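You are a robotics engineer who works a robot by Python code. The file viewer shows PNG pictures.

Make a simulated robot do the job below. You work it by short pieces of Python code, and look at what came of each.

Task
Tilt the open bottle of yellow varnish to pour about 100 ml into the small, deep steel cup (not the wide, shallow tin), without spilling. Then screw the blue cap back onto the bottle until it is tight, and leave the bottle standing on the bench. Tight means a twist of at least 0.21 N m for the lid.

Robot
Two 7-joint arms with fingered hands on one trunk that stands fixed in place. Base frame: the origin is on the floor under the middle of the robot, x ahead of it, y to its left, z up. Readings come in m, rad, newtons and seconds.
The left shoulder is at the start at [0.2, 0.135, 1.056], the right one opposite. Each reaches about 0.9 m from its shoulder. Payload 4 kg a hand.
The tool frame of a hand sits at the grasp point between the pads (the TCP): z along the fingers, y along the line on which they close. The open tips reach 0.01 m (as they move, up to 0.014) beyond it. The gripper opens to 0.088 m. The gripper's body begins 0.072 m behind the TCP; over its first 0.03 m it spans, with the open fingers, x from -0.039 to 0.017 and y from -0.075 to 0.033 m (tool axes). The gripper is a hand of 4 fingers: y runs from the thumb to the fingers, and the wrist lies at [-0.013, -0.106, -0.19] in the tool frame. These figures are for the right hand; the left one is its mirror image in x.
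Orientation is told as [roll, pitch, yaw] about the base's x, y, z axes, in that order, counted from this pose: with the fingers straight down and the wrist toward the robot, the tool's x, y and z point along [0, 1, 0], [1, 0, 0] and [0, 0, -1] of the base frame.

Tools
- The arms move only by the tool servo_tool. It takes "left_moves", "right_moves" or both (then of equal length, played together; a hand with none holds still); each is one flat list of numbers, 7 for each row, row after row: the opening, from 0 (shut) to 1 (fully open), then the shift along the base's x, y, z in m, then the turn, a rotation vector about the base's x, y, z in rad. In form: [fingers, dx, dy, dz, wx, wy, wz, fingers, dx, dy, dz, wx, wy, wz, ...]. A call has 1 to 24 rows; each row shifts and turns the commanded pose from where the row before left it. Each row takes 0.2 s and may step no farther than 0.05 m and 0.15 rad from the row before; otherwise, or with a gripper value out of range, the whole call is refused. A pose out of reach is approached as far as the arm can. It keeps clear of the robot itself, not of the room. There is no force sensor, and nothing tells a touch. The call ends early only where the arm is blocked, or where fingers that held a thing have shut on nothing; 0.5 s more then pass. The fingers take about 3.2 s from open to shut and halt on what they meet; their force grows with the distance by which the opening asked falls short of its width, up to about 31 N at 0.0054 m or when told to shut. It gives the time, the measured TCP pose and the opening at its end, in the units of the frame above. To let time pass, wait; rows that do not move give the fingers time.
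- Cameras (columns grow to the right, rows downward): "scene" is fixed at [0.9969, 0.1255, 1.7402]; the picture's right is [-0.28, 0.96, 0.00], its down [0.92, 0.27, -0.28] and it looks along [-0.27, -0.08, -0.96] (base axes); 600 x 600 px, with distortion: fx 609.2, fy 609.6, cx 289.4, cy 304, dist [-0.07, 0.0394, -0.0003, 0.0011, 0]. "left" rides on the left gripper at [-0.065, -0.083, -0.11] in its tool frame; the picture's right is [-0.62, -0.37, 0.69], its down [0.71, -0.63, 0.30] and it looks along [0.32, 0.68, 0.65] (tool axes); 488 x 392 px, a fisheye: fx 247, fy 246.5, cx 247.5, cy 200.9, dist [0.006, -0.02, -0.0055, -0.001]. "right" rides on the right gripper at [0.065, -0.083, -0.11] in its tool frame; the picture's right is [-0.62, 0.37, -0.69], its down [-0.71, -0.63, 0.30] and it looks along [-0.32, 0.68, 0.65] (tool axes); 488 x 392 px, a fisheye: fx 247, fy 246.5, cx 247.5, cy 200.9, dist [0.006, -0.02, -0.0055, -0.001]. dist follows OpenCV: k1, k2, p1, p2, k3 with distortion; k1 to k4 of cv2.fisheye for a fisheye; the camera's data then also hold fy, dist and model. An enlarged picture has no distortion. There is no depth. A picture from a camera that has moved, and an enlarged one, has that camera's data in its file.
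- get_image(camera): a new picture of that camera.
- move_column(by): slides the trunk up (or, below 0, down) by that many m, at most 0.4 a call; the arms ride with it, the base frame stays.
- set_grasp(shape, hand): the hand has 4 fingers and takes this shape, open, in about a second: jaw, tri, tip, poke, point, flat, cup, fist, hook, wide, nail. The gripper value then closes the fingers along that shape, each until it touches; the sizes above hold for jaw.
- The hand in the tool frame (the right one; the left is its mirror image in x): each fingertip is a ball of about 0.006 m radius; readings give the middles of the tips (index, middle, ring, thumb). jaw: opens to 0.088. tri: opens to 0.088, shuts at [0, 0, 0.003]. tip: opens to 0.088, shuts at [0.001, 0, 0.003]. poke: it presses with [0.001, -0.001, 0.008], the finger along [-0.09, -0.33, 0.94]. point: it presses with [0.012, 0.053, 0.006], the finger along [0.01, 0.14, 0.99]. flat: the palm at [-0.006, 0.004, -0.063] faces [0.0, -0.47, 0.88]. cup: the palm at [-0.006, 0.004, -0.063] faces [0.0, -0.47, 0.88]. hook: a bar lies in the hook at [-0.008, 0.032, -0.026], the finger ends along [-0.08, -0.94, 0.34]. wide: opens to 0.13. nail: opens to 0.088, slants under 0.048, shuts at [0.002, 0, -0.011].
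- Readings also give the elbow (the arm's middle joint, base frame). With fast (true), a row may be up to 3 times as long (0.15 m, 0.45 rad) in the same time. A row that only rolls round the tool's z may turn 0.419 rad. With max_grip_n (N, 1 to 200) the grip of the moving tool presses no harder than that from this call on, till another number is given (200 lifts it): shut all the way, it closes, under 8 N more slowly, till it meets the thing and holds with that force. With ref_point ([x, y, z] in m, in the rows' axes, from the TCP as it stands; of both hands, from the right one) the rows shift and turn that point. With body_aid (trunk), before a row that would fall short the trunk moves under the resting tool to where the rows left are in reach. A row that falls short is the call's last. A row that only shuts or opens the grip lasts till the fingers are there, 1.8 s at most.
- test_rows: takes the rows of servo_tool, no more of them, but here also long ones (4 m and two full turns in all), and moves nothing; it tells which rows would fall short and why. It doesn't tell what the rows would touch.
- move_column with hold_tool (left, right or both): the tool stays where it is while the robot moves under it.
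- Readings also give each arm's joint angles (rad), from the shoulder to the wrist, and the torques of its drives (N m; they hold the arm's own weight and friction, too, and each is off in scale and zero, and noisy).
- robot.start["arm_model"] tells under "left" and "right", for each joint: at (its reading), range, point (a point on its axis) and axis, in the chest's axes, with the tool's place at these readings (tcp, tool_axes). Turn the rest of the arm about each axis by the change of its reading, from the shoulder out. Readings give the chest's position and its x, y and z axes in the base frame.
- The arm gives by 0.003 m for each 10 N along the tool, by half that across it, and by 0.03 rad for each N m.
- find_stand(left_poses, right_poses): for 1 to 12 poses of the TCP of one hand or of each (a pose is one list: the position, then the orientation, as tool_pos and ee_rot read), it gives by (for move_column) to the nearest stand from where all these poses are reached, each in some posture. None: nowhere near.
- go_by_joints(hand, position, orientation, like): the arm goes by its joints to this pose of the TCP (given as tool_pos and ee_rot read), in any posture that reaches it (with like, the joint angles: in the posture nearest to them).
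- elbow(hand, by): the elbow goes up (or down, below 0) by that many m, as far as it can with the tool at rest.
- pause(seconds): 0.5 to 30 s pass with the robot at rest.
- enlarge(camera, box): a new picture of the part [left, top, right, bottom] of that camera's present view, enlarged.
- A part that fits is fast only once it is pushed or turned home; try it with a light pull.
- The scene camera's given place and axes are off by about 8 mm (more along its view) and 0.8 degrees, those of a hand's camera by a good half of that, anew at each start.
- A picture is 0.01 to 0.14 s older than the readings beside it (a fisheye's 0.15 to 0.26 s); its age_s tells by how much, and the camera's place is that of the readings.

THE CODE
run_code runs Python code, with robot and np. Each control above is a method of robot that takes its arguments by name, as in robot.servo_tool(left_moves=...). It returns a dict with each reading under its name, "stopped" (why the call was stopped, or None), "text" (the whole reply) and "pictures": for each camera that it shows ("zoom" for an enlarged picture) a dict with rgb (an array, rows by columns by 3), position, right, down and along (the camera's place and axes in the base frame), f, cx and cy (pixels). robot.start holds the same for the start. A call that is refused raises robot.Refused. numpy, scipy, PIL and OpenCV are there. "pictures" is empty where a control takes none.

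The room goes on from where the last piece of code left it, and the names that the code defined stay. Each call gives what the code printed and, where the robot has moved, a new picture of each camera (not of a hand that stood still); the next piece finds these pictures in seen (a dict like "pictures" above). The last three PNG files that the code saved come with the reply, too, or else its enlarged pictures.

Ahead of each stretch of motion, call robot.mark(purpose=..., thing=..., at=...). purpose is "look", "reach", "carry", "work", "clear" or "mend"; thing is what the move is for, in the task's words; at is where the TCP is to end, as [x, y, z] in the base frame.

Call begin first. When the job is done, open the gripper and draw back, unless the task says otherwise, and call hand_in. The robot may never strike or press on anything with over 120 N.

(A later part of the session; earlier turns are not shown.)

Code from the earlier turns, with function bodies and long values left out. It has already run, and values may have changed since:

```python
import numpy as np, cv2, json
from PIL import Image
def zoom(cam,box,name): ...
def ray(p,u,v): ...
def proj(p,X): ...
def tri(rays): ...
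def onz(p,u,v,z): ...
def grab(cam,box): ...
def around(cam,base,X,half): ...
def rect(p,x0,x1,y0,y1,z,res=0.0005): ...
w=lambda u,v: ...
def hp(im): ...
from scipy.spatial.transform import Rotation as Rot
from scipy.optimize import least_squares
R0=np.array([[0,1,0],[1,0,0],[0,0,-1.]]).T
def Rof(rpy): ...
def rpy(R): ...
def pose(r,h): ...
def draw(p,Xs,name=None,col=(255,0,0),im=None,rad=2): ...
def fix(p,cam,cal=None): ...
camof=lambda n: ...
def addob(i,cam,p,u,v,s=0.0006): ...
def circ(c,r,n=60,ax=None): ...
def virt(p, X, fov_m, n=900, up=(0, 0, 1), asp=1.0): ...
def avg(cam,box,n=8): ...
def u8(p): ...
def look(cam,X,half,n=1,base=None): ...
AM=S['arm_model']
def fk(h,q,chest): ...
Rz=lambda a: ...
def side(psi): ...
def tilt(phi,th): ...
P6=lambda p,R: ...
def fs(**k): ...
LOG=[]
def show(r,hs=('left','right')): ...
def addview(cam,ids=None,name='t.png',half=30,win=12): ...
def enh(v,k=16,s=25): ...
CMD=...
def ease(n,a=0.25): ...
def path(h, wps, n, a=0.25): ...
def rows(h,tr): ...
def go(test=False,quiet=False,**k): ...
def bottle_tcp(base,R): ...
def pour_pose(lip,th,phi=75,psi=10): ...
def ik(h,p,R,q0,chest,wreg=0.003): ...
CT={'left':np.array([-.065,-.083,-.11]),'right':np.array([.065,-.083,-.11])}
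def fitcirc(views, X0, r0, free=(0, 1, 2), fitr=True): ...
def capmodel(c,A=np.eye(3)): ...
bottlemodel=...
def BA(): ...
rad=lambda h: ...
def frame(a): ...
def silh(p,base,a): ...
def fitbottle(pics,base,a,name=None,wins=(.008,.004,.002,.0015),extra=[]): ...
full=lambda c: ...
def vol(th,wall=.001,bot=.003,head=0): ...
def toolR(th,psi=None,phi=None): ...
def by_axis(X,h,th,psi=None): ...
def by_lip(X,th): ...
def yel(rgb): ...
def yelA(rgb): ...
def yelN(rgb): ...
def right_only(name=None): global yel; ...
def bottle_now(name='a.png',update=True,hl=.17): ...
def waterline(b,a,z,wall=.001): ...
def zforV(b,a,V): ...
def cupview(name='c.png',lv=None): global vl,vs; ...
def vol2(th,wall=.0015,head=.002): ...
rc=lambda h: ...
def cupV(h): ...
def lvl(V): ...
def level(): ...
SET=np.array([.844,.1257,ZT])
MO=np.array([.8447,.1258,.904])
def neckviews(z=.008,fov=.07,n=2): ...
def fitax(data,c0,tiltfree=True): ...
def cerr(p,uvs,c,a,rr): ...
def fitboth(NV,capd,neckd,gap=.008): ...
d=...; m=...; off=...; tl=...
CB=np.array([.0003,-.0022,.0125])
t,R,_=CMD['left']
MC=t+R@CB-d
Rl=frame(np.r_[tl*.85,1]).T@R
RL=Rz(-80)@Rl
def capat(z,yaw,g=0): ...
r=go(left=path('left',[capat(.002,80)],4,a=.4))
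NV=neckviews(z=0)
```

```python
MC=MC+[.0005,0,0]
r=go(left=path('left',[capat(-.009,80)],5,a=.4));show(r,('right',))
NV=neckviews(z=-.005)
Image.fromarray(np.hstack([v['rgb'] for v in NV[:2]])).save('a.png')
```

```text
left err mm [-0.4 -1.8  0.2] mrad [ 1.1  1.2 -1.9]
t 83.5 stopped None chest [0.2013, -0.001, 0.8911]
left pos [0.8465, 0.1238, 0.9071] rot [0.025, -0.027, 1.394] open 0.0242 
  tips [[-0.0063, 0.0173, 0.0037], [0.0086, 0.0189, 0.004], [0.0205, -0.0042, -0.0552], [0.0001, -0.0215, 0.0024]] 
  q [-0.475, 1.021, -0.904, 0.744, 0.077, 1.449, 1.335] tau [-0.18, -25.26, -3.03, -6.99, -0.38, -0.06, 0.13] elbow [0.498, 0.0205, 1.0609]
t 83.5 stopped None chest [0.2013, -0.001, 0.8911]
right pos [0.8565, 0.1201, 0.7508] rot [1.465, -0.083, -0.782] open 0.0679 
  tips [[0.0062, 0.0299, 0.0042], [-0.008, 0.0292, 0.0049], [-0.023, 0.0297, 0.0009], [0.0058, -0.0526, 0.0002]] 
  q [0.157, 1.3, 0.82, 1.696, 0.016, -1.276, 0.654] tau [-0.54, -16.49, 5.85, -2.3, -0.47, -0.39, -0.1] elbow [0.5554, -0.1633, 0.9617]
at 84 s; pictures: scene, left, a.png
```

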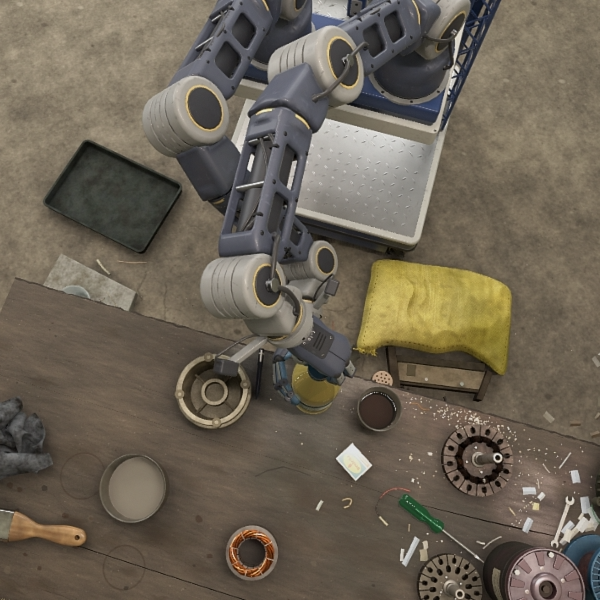

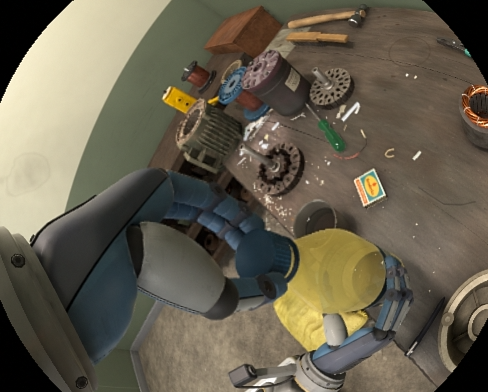

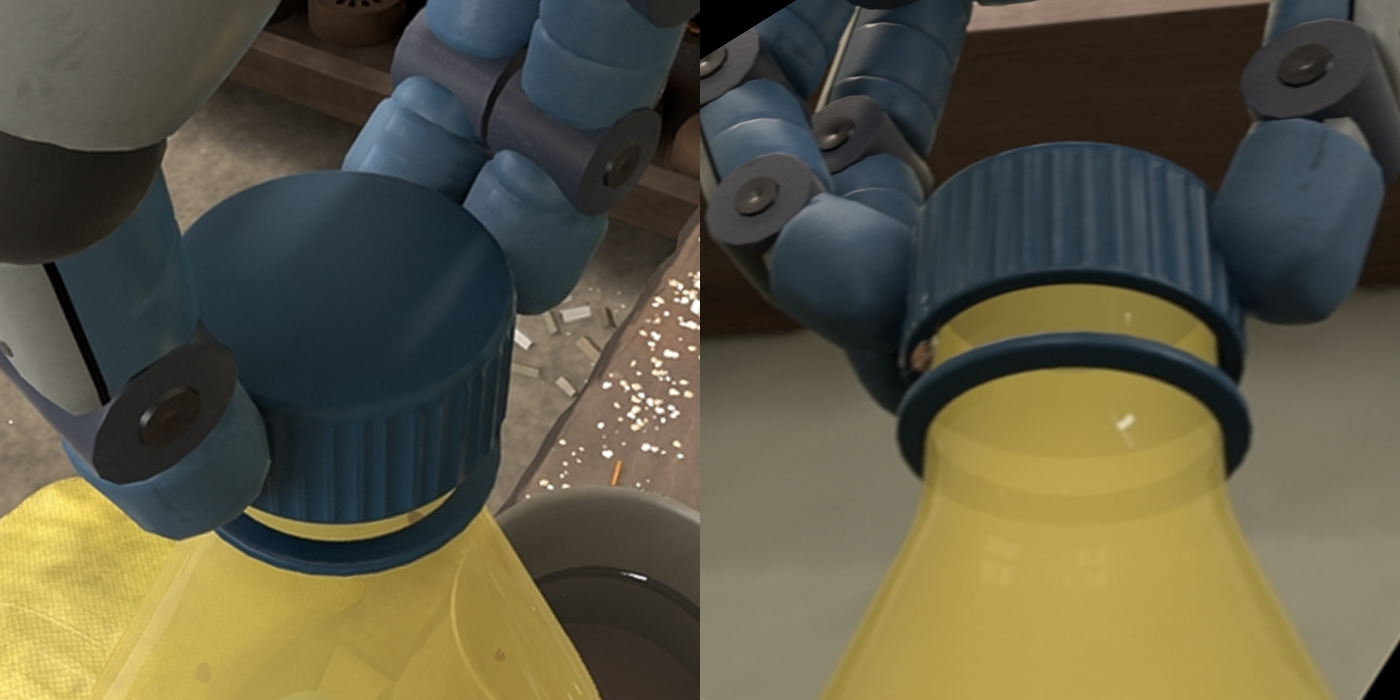

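```python
def depth(v):
    Y=yelN(v['rgb'])>30;row=np.nonzero(Y[640])[0];u=int(np.median(row));col=Y[:,u-8:u+9].mean(1)>.5
    e=np.nonzero(col[1:]&~col[:-1])[0]+.5;e=e[(e>200)&(e<460)];o=v['position'];D=np.linalg.norm((MO-o)[:2])-.0142
    z=[o[2]+D*ray(v,u,k)[1][2]/np.linalg.norm(ray(v,u,k)[1][:2]) for k in e];return u,e,(round(17.5-1000*(z[-2]-z[-1]),2) if len(z)>1 else None)
print(depth(NV[1]))
r=go(left=path('left',[capat(-.012,80)],2,a=0));show(r,('right',))
NV=neckviews(z=-.005);print(depth(NV[1]))
Image.fromarray(np.hstack([v['rgb'] for v in NV[:2]])).save('a.png')
```

```text
(375, array([281.5, 365.5]), np.float64(8.32))
left err mm [-0.7 -1.1  2.7] mrad [ 0.8 -0.8  0. ]
t 84.4 stopped None chest [0.2012, -0.001, 0.8912]
left pos [0.8462, 0.1245, 0.9066] rot [0.023, -0.027, 1.396] open 0.025 
  tips [[-0.0063, 0.0173, 0.0037], [0.0067, 0.0179, 0.0029], [0.0205, -0.0042, -0.0552], [0.0001, -0.0215, 0.0024]] 
  q [-0.475, 1.023, -0.904, 0.745, 0.077, 1.445, 1.337] tau [-0.01, -22.96, -2.43, -5.63, -0.06, 0.1, 0.05] elbow [0.4956, 0.0136, 1.0582]
t 84.4 stopped None chest [0.2012, -0.001, 0.8912]
right pos [0.8565, 0.1201, 0.7508] rot [1.465, -0.083, -0.782] open 0.0674 
  tips [[0.0062, 0.0299, 0.0042], [-0.008, 0.0292, 0.0049], [-0.023, 0.0297, 0.0009], [0.0058, -0.0526, 0.0002]] 
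  q [0.157, 1.3, 0.82, 1.696, 0.016, -1.276, 0.653] tau [-0.45, -16.67, 5.96, -2.04, -0.33, -0.32, -0.11] elbow [0.5555, -0.1643, 0.9635]
(370, array([285.5, 368.5]), np.float64(8.46))
at 84 s; pictures: scene, a.png
```

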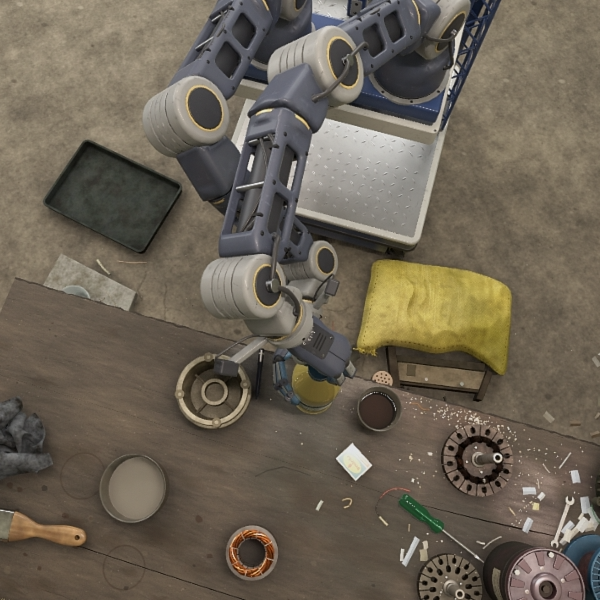

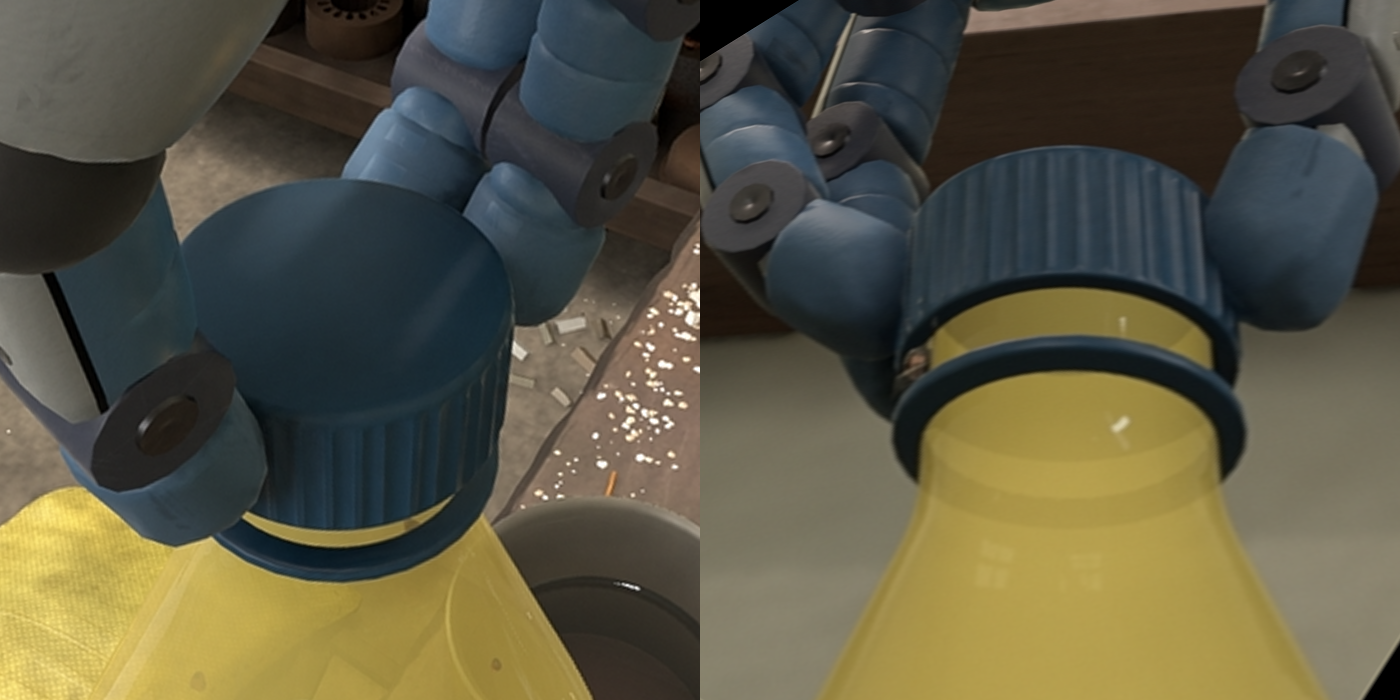

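```python
def turn(y0,y1,z0,z1,n,g=0,a=.15): return [capat(z0+(z1-z0)*s,y0+(y1-y0)*s,g) for s in ease(n,a)]
T5=turn(80,-72,-.012,-.0127,22)
x=go(test=True,left=T5)
if 'every row is in reach' in x['text']:
    robot.mark(purpose='work',thing='screw the blue cap on',at=[float(a) for a in T5[-1][0]])
    r=go(left=T5);show(r,('right',))
    NV=neckviews(z=-.005);print(depth(NV[1]))
    Image.fromarray(np.hstack([v['rgb'] for v in NV[:2]])).save('a.png')
```

```text
left max step 0.00028076839863474444 0.1416597334628412
every row is in reach
left fingertips at the last pose, as now bent (base frame): [[0.844, 0.102, 0.9], [0.858, 0.107, 0.902], [0.862, 0.133, 0.96], [0.839, 0.142, 0.902]]
left err mm [-0.4  0.9  2.1] mrad [-1.8 -4.1 -5. ]
t 89.1 stopped None chest [0.2012, -0.0007, 0.8909]
left pos [0.8456, 0.1228, 0.9053] rot [0.027, -0.029, -1.262] open 0.0238 
  tips [[-0.0085, 0.0162, 0.0027], [0.0067, 0.0179, 0.0029], [0.0206, -0.003, -0.0549], [0.0001, -0.0215, 0.0024]] 
  q [0.354, 0.932, 0.55, 0.787, 0.218, 1.29, -1.361] tau [-0.66, -23.39, 1.68, -7.05, 0.26, 0.28, 0.07] elbow [0.4948, 0.2252, 1.0806]
t 89.1 stopped None chest [0.2012, -0.0007, 0.8909]
right pos [0.8557, 0.1203, 0.7503] rot [1.465, -0.084, -0.782] open 0.067 
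  tips [[0.0062, 0.0299, 0.0042], [-0.008, 0.0292, 0.0049], [-0.023, 0.0297, 0.0009], [0.0058, -0.0526, 0.0002]] 
  q [0.157, 1.3, 0.82, 1.698, 0.014, -1.279, 0.654] tau [-0.8, -16.98, 6.39, -2.04, -0.47, -0.25, -0.07] elbow [0.5542, -0.1666, 0.9657]
(378, array([286.5, 356.5]), np.float64(9.84))
at 89 s; pictures: scene, left, a.png
```

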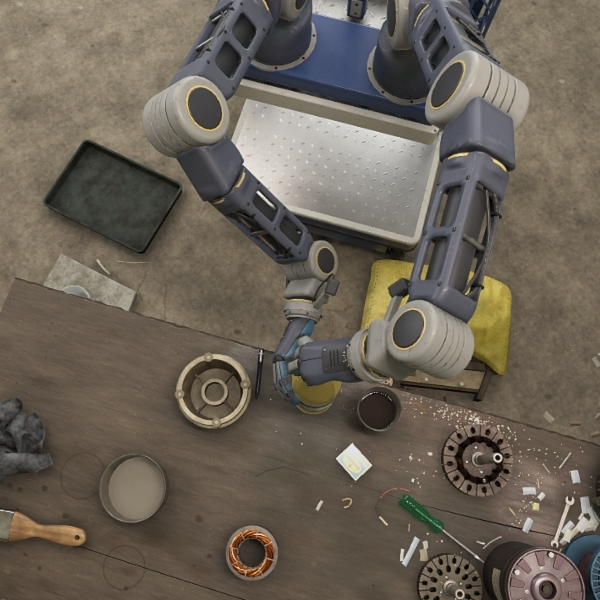

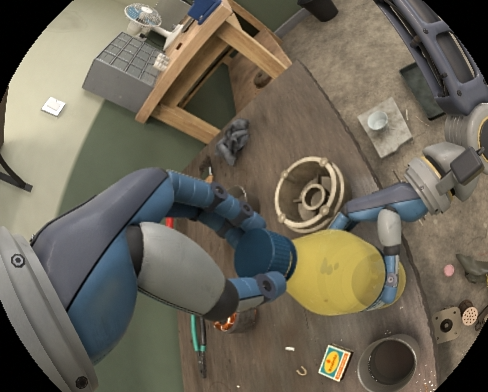

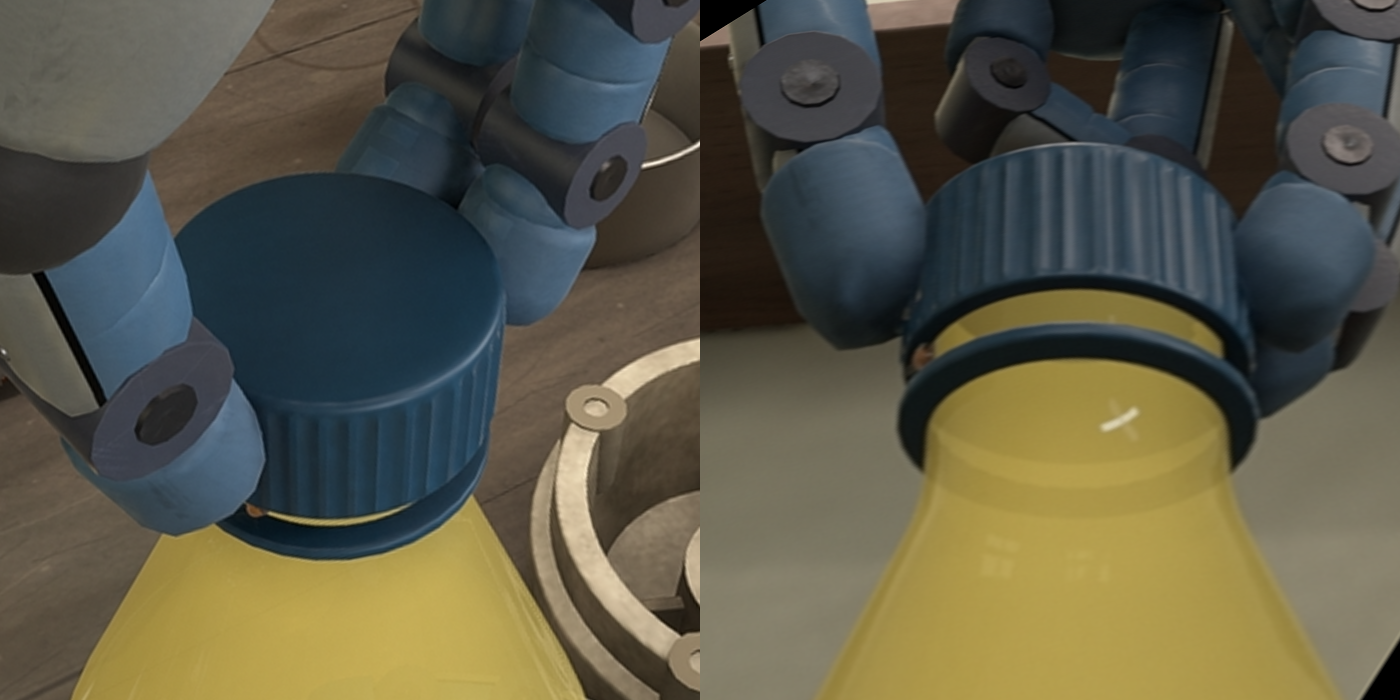

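```python
p,R,_=CMD['left']
RL=R0;CB=np.array([-.0003,-.0015,.0125])
T6=[(p+[0,0,.001],R,.5)]+path('left',[capat(-.0100,80,.5)],21,a=.13)
r=go(left=T6);show(r,('right',))
NV=neckviews(z=-.005);print(depth(NV[1]))
t,R=pose(r,'left');tips=t+np.array(r['left_fingertips'])@R.T
Image.fromarray(np.hstack([v['rgb'] for v in NV[:2]])).save('a.png');Image.fromarray(NV[2]['rgb']).save('b.png');right_only()
```

```text
left err mm [-0.7  0.4 -0. ] mrad [ 2.4  7.7 -0.3]
t 93.9 stopped None chest [0.2013, -0.0009, 0.8908]
left pos [0.8452, 0.1258, 0.9058] rot [0.008, -0.001, 1.396] open 0.0431 
  tips [[-0.0069, 0.0282, 0.0044], [0.0069, 0.0271, 0.0033], [0.0212, -0.0059, -0.0461], [-0.0002, -0.0291, 0.0017]] 
  q [-0.461, 0.979, -0.813, 0.784, 0.014, 1.414, 1.368] tau [-0.14, -25.68, -2.69, -7.38, -0.33, -0.1, 0.06] elbow [0.4906, 0.0169, 1.0711]
t 93.9 stopped None chest [0.2013, -0.0009, 0.8908]
right pos [0.856, 0.1203, 0.7502] rot [1.463, -0.084, -0.783] open 0.0674 
  tips [[0.0062, 0.0299, 0.0042], [-0.0083, 0.0291, 0.0055], [-0.0227, 0.0299, 0.0007], [0.0058, -0.0526, 0.0002]] 
  q [0.157, 1.299, 0.82, 1.696, 0.016, -1.276, 0.653] tau [-0.46, -17.19, 6.31, -2.1, -0.49, -0.39, -0.06] elbow [0.5542, -0.1666, 0.9657]
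(370, array([289.5, 365.5]), np.float64(9.23))
n [71] med mm 0.11493523525348787 base [0.841  0.125  0.6518] axis [ 0.0127 -0.0048  0.9999] tilt 0.88 mouth [0.8442 0.1237 0.9053]
right only [array([-0.0971, -0.0223,  0.0023]), array([ 0.9904,  0.0946, -0.1005])]
at 94 s; pictures: scene, left, a.png, b.png
```

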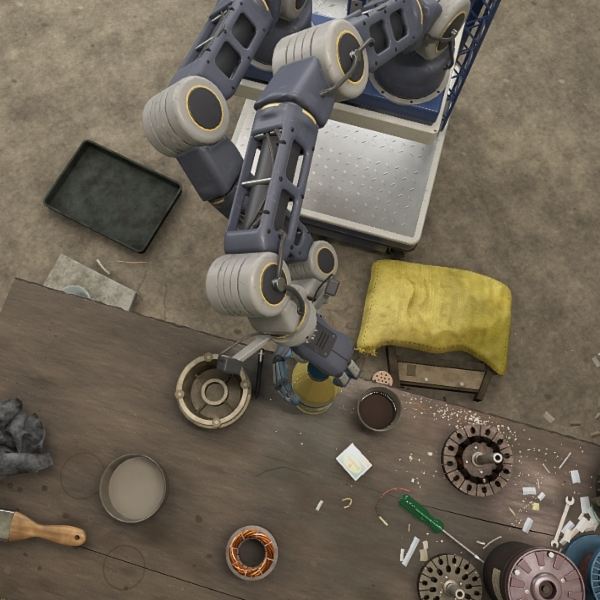

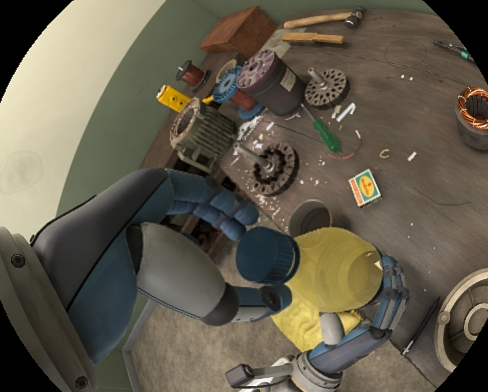

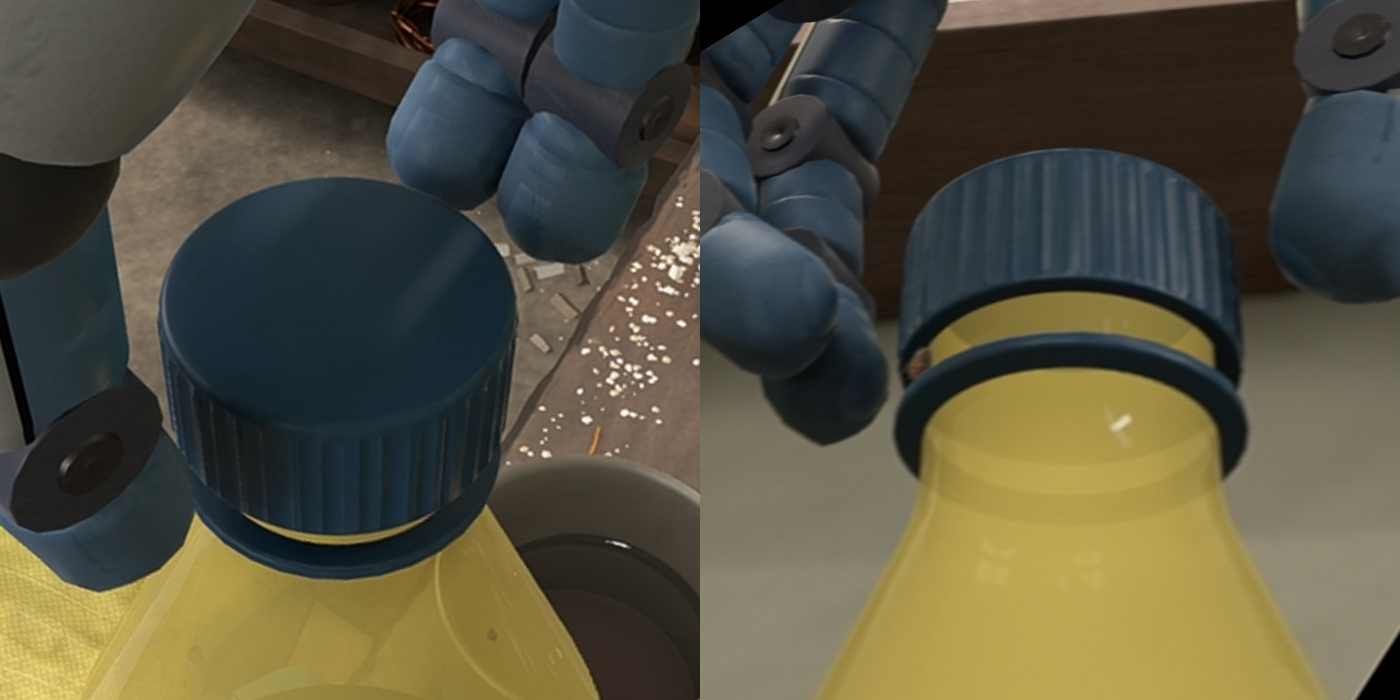

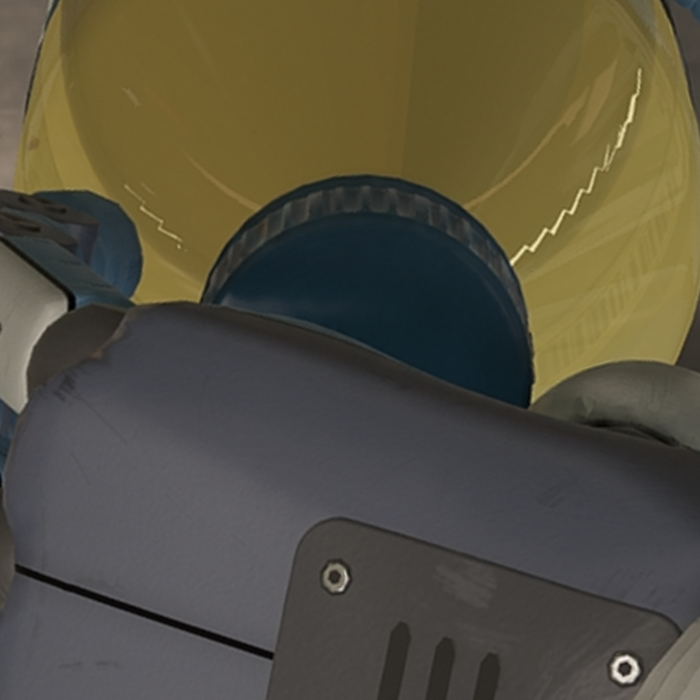

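```python
def brief(r): print('   tauL',r['left_joint torques'],'tauR',r['right_joint torques'],'open',r['left_opening'],'tips',np.array(r['left_fingertips'])[[0,1,3]].round(4).tolist())
def cappic(): return cv2.resize(np.clip(grab('left',[215,205,315,305])['rgb']*1.6,0,255).astype(np.uint8),(450,450))
def botpic(): return cv2.resize(grab('right',[170,230,330,390])['rgb'],(450,450))
r=go(left=[capat(-.0100,80,0)],max_grip_n=26,quiet=True);brief(r);CP=[cappic()];BP=[botpic()]
for y0,y1,z0,z1,n in ((80,-20,-.0103,-.0112,15),(-20,-72,-.0112,-.0116,9)):
    r=go(left=turn(y0,y1,z0,z1,n,a=.18),quiet=True);brief(r);CP.append(cappic());BP.append(botpic())
    if r['left_joint torques'][6]<-0.2 or r['stopped']: break
NV=neckviews(z=-.005);print(depth(NV[1]))
Image.fromarray(np.hstack([v['rgb'] for v in NV[:2]])).save('a.png');Image.fromarray(np.vstack([np.hstack(CP),np.hstack(BP)])).save('b.png')
```

```text
left err mm [-0.7  0.2 -0.3] mrad [ 6.   5.  -4.2]
   tauL [-0.25, -26.37, -3.1, -7.5, -0.4, -0.16, 0.12] tauR [-0.29, -17.17, 6.16, -1.82, -0.52, -0.42, -0.06] open 0.0234 tips [[-0.007, 0.0182, 0.0042], [0.0085, 0.0171, 0.0029], [0.0003, -0.0203, 0.0024]]
left err mm [-1.5  0.4  0.8] mrad [-1.1 -6.  -0.9]
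   tauL [-0.23, -21.96, 0.73, -9.58, 0.3, -0.25, 0.09] tauR [-1.21, -16.25, 6.14, -2.34, -0.6, -0.25, -0.12] open 0.0214 tips [[-0.0076, 0.018, 0.0034], [0.0068, 0.0175, 0.0035], [0.0002, -0.0213, 0.0017]]
left err mm [-1.2  1.3  0.5] mrad [-5.4 -2.8  0.6]
   tauL [-0.31, -25.68, 1.72, -7.86, 0.3, 0.25, 0.09] tauR [-0.12, -16.22, 5.63, -2.87, -0.21, -0.24, -0.08] open 0.0204 tips [[-0.0087, 0.0166, 0.0039], [0.0068, 0.0175, 0.0035], [-0.0009, -0.021, 0.0014]]
(357, array([288.5, 349.5]), np.float64(10.82))
at 101 s; pictures: scene, left, a.png, b.png
```

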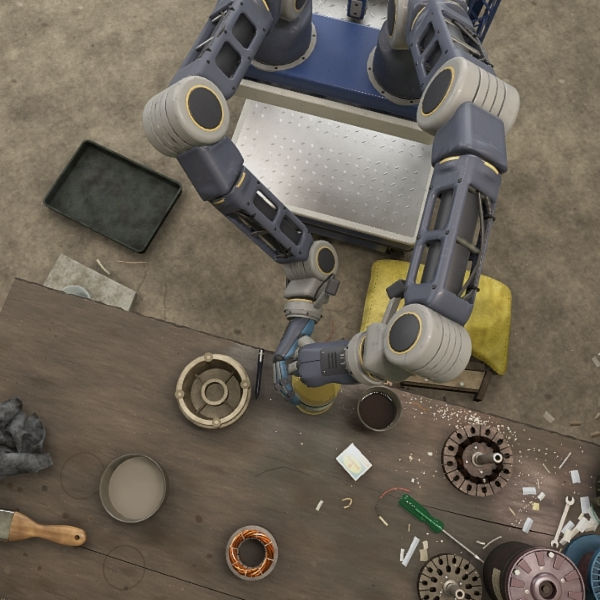

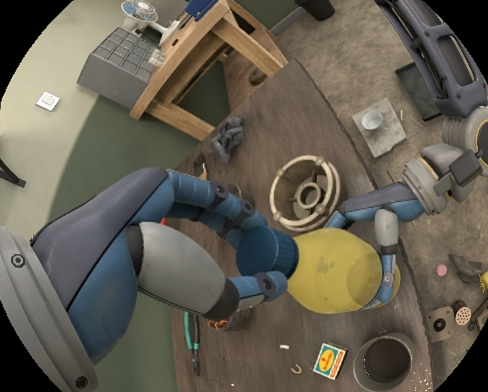

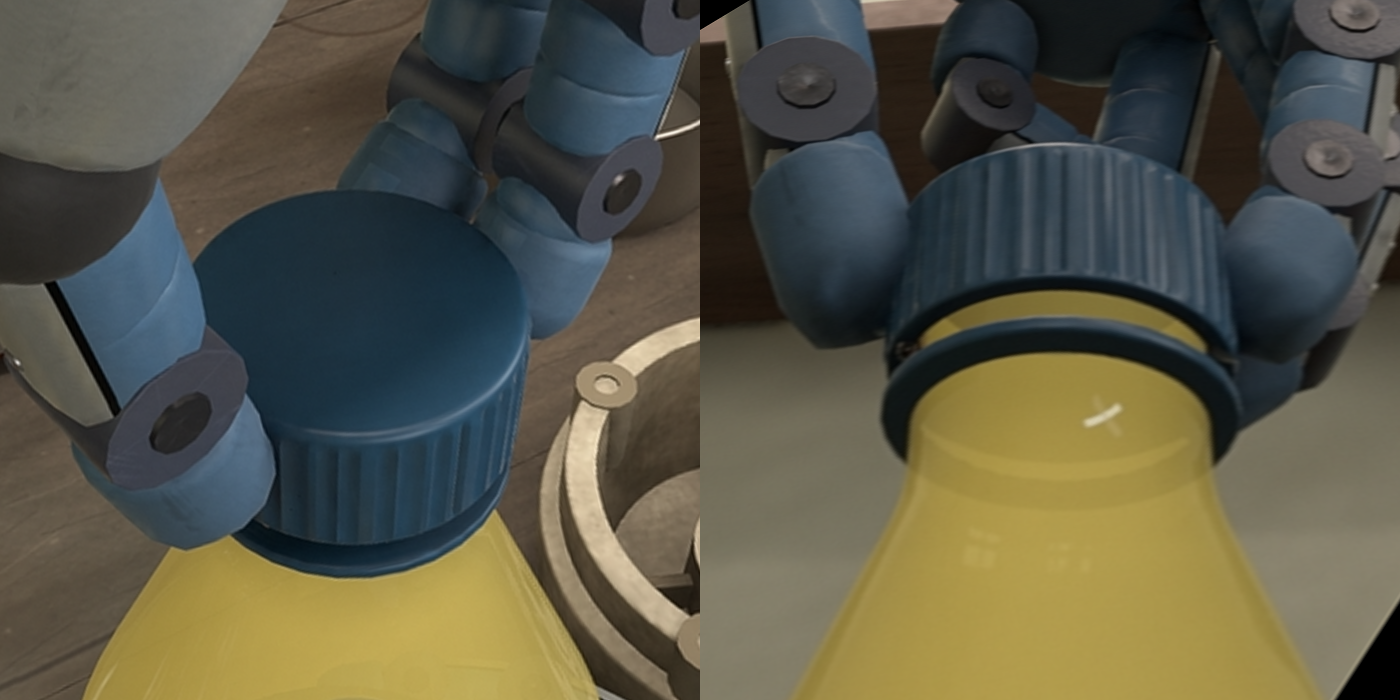

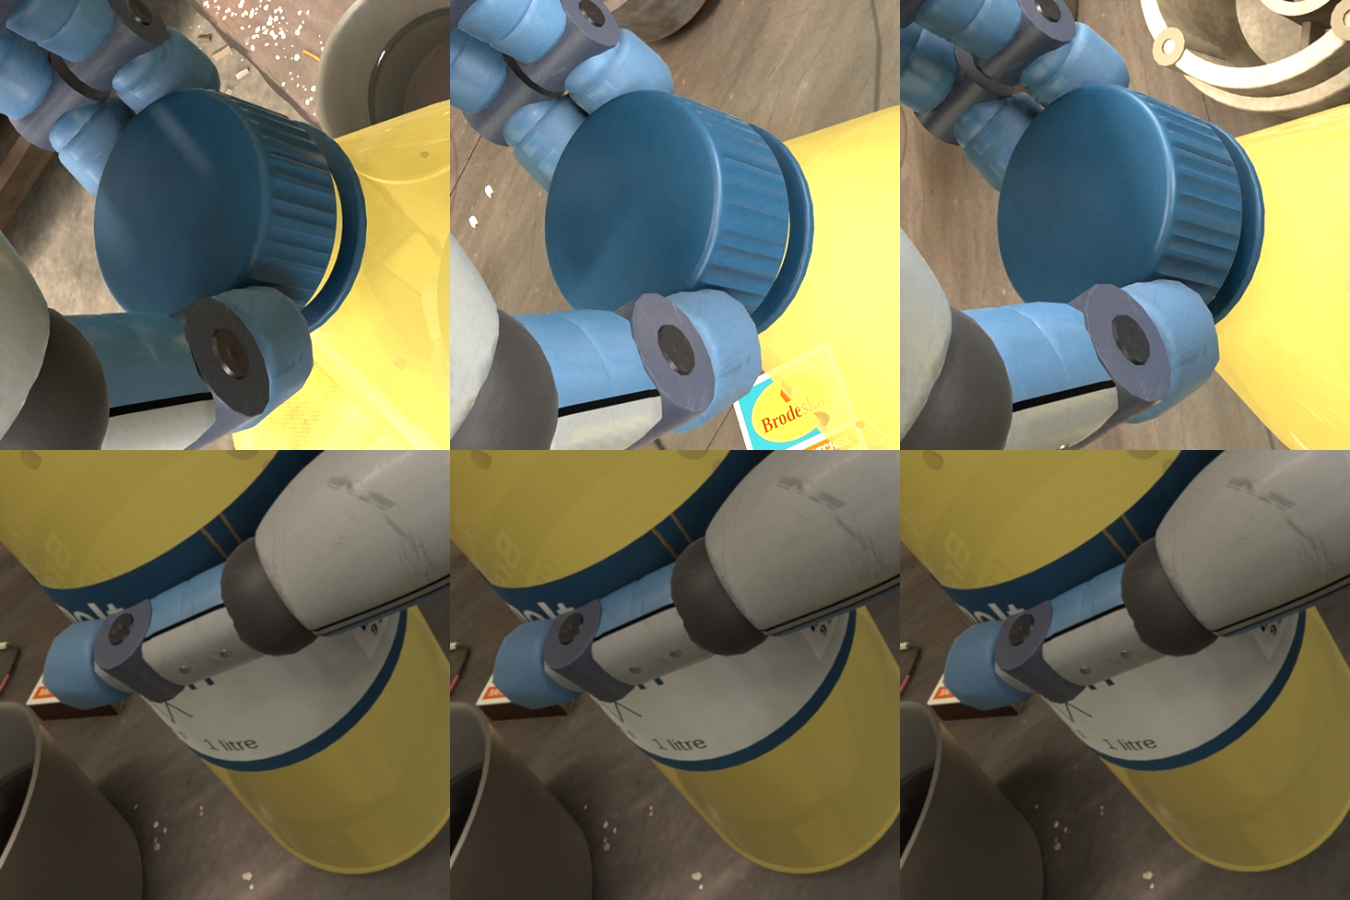

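```python
def rewind(z,y=80):
    p,R,_=CMD['left'];y0=np.degrees(rpy(R)[2]);n=int(np.ceil(np.radians(y-y0)/.148/.87))
    r=go(left=[(p,R,.5)]+path('left',[capat(z,y,.5)],n,a=.13),quiet=True);brief(r);return r
r=rewind(-.0112)
NV=neckviews(z=-.005,n=1);print(depth(NV[1]))
r=go(left=[capat(-.0112,80,0)],quiet=True);brief(r);CP=[cappic()];BP=[botpic()]
for y0,y1,z0,z1,n in ((80,4,-.0115,-.0123,12),(4,-72,-.0123,-.0129,12)):
    r=go(left=turn(y0,y1,z0,z1,n,a=.18),quiet=True);brief(r);CP.append(cappic());BP.append(botpic())
    if r['left_joint torques'][6]<-0.08 or r['stopped']: break
NV=neckviews(z=-.005);print(depth(NV[1]))
Image.fromarray(np.hstack([v['rgb'] for v in NV[:2]])).save('a.png');Image.fromarray(np.vstack([np.hstack(CP),np.hstack(BP)])).save('b.png')
```

```text
left err mm [ 0.3  0.2 -0.5] mrad [ 2.8 -1.5  0.7]
   tauL [0.22, -25.41, -2.98, -7.64, -0.35, -0.11, 0.1] tauR [-0.49, -16.3, 6.2, -1.99, -0.44, -0.3, -0.04] open 0.0429 tips [[-0.0064, 0.0267, 0.0032], [0.0068, 0.028, 0.0022], [0.0006, -0.0287, 0.0032]]
(347, array([293.5, 361.5]), np.float64(10.11))
left err mm [ 0.3  0.  -0.7] mrad [ 4.1  0.3 -1.3]
   tauL [0.3, -26.39, -3.28, -7.26, -0.55, -0.22, 0.15] tauR [-0.13, -16.66, 5.86, -2.47, -0.25, -0.47, -0.11] open 0.0228 tips [[-0.0078, 0.0194, 0.0038], [0.0067, 0.0182, 0.0026], [-0.0008, -0.0191, 0.0016]]
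left err mm [-0.3 -0.1  0.4] mrad [ 1.4 -5.9 -0.8]
   tauL [-0.16, -21.63, -0.19, -10.24, 0.12, -0.59, 0.09] tauR [-1.63, -16.29, 6.63, -1.09, -0.9, -0.17, -0.17] open 0.023 tips [[-0.0078, 0.0194, 0.0038], [0.0067, 0.0182, 0.0026], [-0.0008, -0.0191, 0.0016]]
left err mm [0.9 1.2 0.8] mrad [-10.8  -5.7  14.6]
   tauL [-0.82, -24.46, 1.82, -6.66, 0.3, 0.94, -0.25] tauR [-1.27, -15.75, 5.85, -2.39, -0.55, 0.26, -0.13] open 0.0223 tips [[-0.0061, 0.0211, 0.0033], [0.009, 0.0142, 0.0021], [-0.0074, -0.0181, 0.0023]]
(392, array([260.5, 318.5]), np.float64(11.01))
at 114 s; pictures: scene, a.png, b.png
```

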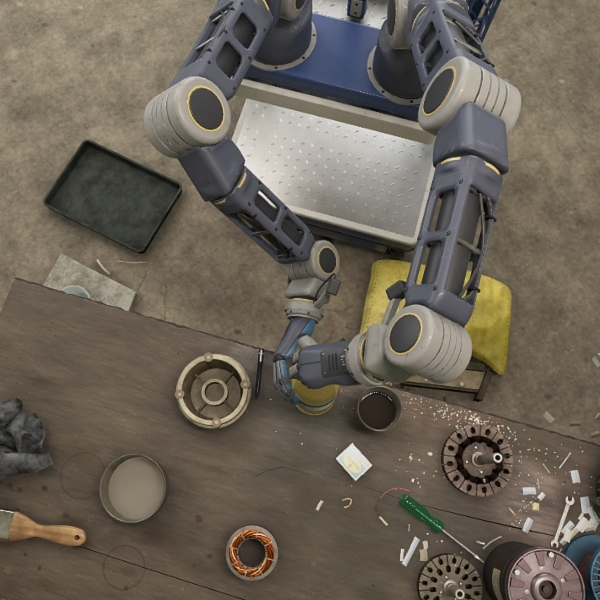

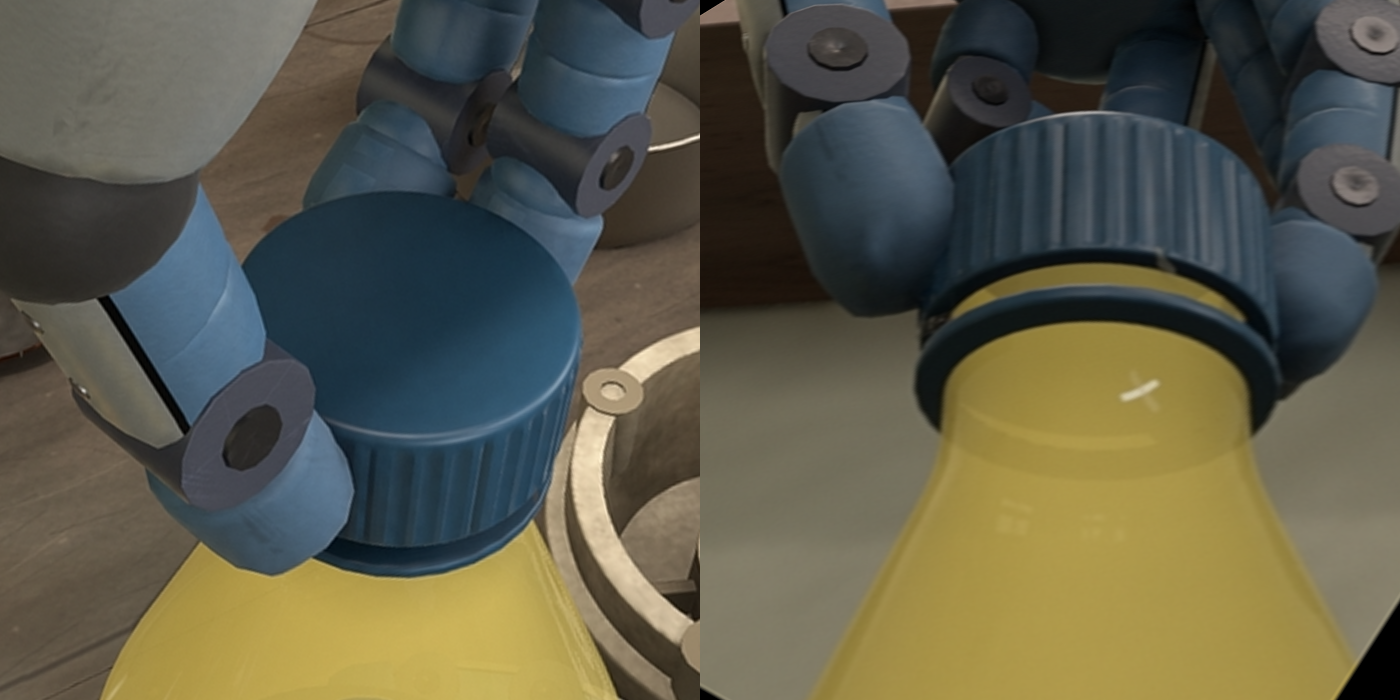

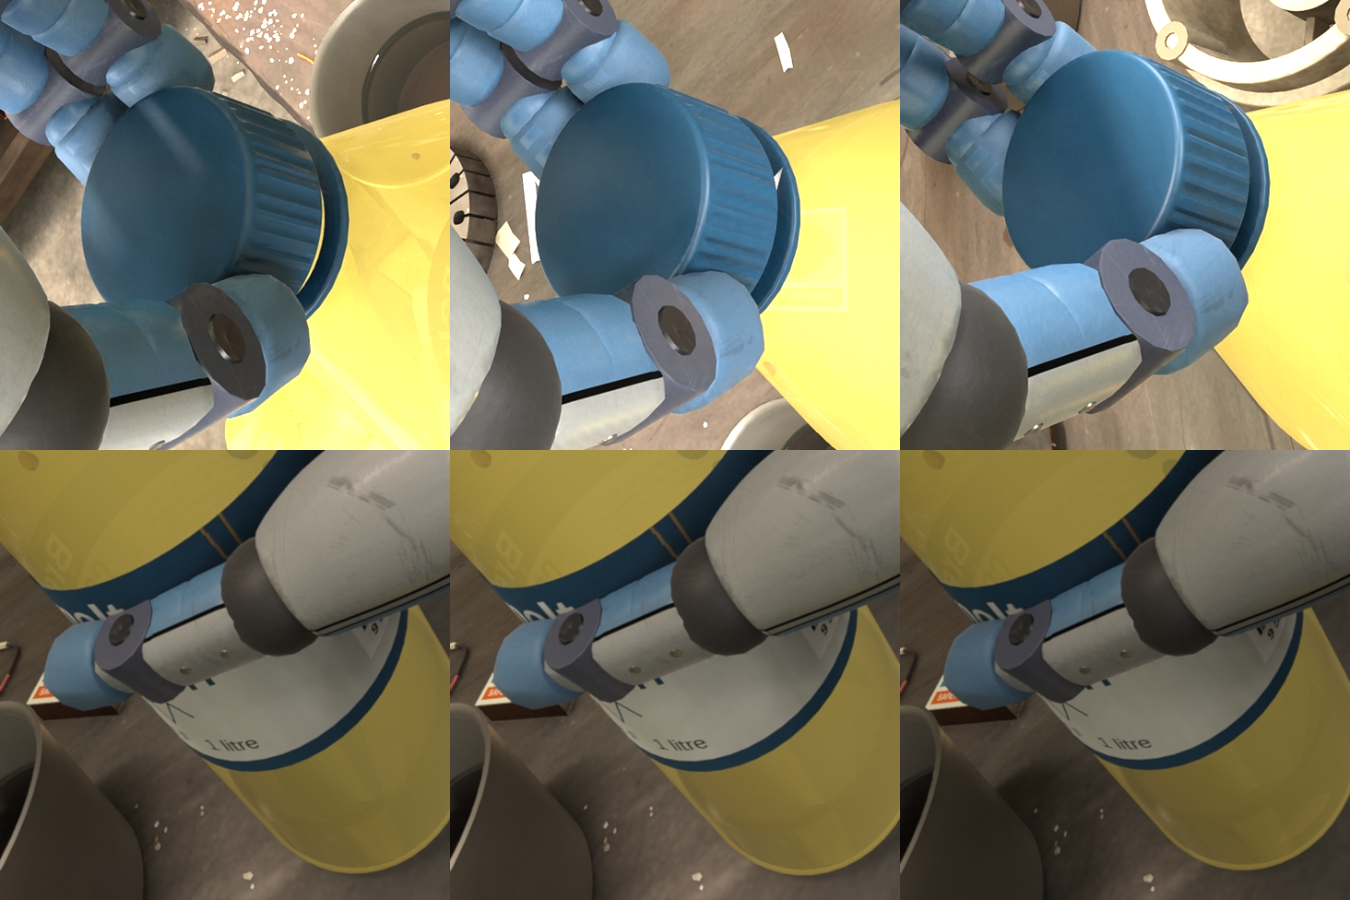

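```python
def jacT(h,q,chest,X):
    m=AM[h];R=np.eye(3);t=np.zeros(3);J=[]
    for a,p,ax,qq in zip(m['at'],m['point'],m['axis'],q):
        p=np.array(p);ax=np.array(ax)/np.linalg.norm(ax);w_=R@ax;J.append(np.r_[np.cross(w_,X-(R@p+t+chest)),w_])
        Rj=Rot.from_rotvec(ax*(qq-a)).as_matrix(); t=R@(p-Rj@p)+t; R=R@Rj
    return np.array(J)
ref=[x for x in LOG if abs(x['left_ee_rot'][2]+1.257)<.03 and 95<x['t']<105][-1];print(ref['t'],ref['left_joint angles'],r['left_joint angles'])
sg=np.array([.25,.3,.2,.25,.08,.08,.035]);ch=np.array(r['chest position'])
A={h:jacT(h,r[h+'_joint angles'],ch,MC)/sg[:,None]*s for h,s in (('left',1),('right',-1))};y={h:(np.array(r[h+'_joint torques'])-ref[h+'_joint torques'])/sg for h in A}
for hs in (['left'],['right'],['left','right']):
    M_=np.vstack([A[h] for h in hs]);print(hs,np.linalg.lstsq(M_,np.concatenate([y[h] for h in hs]),rcond=None)[0].round(2),np.sqrt(np.diag(np.linalg.inv(M_.T@M_))).round(2))
show(r)
```

```text
101.0 [0.316, 0.949, 0.492, 0.723, 0.236, 1.346, -1.339] [0.321, 0.949, 0.499, 0.735, 0.234, 1.326, -1.335]
['left'] [-2.52 -0.06 -2.23 -0.25 -0.18 -0.42] [3.21 0.56 0.93 0.12 0.65 0.36]
['right'] [-0.55 -1.51  0.99 -0.24  0.18 -0.32] [1.01 0.72 0.72 0.14 0.28 0.15]
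['left', 'right'] [-1.26 -0.52 -0.47 -0.01  0.07 -0.55] [0.32 0.21 0.31 0.03 0.07 0.05]
t 113.5 stopped None chest [0.2023, 0.0003, 0.891]
left pos [0.8476, 0.1237, 0.9037] rot [0.002, -0.012, -1.242] open 0.0223 
  tips [[-0.0061, 0.0211, 0.0033], [0.009, 0.0142, 0.0021], [0.0217, -0.0028, -0.0556], [-0.0074, -0.0181, 0.0023]] 
  q [0.321, 0.949, 0.499, 0.735, 0.234, 1.326, -1.335] tau [-0.82, -24.46, 1.82, -6.66, 0.3, 0.94, -0.25] elbow [0.5011, 0.2165, 1.0764]
right pos [0.8554, 0.1201, 0.7517] rot [1.466, -0.088, -0.797] open 0.0674 
  tips [[0.0062, 0.0299, 0.0042], [-0.0083, 0.0291, 0.0055], [-0.0229, 0.0305, 0.0003], [0.0058, -0.0526, 0.0002]] 
  q [0.152, 1.302, 0.822, 1.698, 0.024, -1.295, 0.649] tau [-1.27, -15.75, 5.85, -2.39, -0.55, 0.26, -0.13] elbow [0.5562, -0.1627, 0.9648]
at 114 s; pictures: none, as the robot has not moved
```

```python
robot.mark(purpose='clear',thing='blue cap',at=[0.70,0.31,1.0])
p,R,_=CMD['left']
T7=[(p,R,.62)]+path('left',[(p+[-.003,.003,.035],Rz(-68)@R0,.62),([.79,.19,.985],Rz(-45)@R0,.8),([.70,.31,1.0],Rz(-10)@R0,1)],14,a=.3)
T7=[(a_,b_,max(g_,.62)) for a_,b_,g_ in T7]
x=go(test=True,left=T7)
if 'every row is in reach' in x['text']:
    r=go(left=T7);show(r,('right',))
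    right_only()
    M2=np.array([.845,.125,.70])
    v1=u8(virt(look('scene',M2,50,2),M2,.13,700,up=(1,0,0)));v2=u8(virt(look('right',MO-[0,0,.005],55,2),MO-[0,0,.005],.07,700));print(depth(v2))
    v3=u8(virt(look('left',SET+[0,0,.14],90,2),SET+[0,0,.14],.3,700,asp=.5))
    Image.fromarray(np.hstack([draw(v1,bottlemodel(SET),rad=1),v2['rgb'],draw(v3,bottlemodel(SET),rad=.7)])).save('a.png')
```

```text
left max step 0.03092658613704646 0.11397694763267137
every row is in reach
left fingertips at the last pose, as now bent (base frame): [[0.72, 0.301, 0.996], [0.716, 0.317, 0.997], [0.701, 0.332, 1.054], [0.681, 0.306, 0.997]]
left err mm [ 0.2  1.5 -1.2] mrad [0.  0.  2.5]
t 117.8 stopped None chest [0.2021, 0.0003, 0.891]
left pos [0.7002, 0.3115, 0.9988] rot [0.0, 0.0, -0.172] open 0.0836 
  tips [[-0.0089, 0.0493, 0.0021], [0.0074, 0.0501, 0.0028], [0.021, -0.0065, -0.0475], [-0.0003, -0.0493, 0.0011]] 
  q [0.693, 0.264, 0.269, 1.553, 0.4, 0.829, -0.819] tau [-0.31, -15.55, 0.26, -9.61, 0.24, -0.36, 0.14] elbow [0.305, 0.21, 1.2329]
t 117.8 stopped None chest [0.2021, 0.0003, 0.891]
right pos [0.855, 0.121, 0.7512] rot [1.463, -0.082, -0.783] open 0.0674 
  tips [[0.0062, 0.0299, 0.0042], [-0.0083, 0.0291, 0.0055], [-0.0239, 0.0286, -0.0004], [0.0058, -0.0526, 0.0002]] 
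  q [0.155, 1.3, 0.82, 1.695, 0.016, -1.274, 0.654] tau [-0.08, -16.54, 5.69, -1.78, -0.29, -0.31, -0.13] elbow [0.5561, -0.1656, 0.9608]
n [69] med mm 0.11577020657697895 base [0.8412 0.1272 0.6523] axis [ 0.0046 -0.0163  0.9998] tilt 1.05 mouth [0.8424 0.1231 0.9058]
right only [array([-0.0962, -0.0237,  0.0039]), array([ 0.9887,  0.097 , -0.1143])]
(369, array([295.5, 352.5]), np.float64(11.3))
at 118 s; pictures: scene, left, a.png
```

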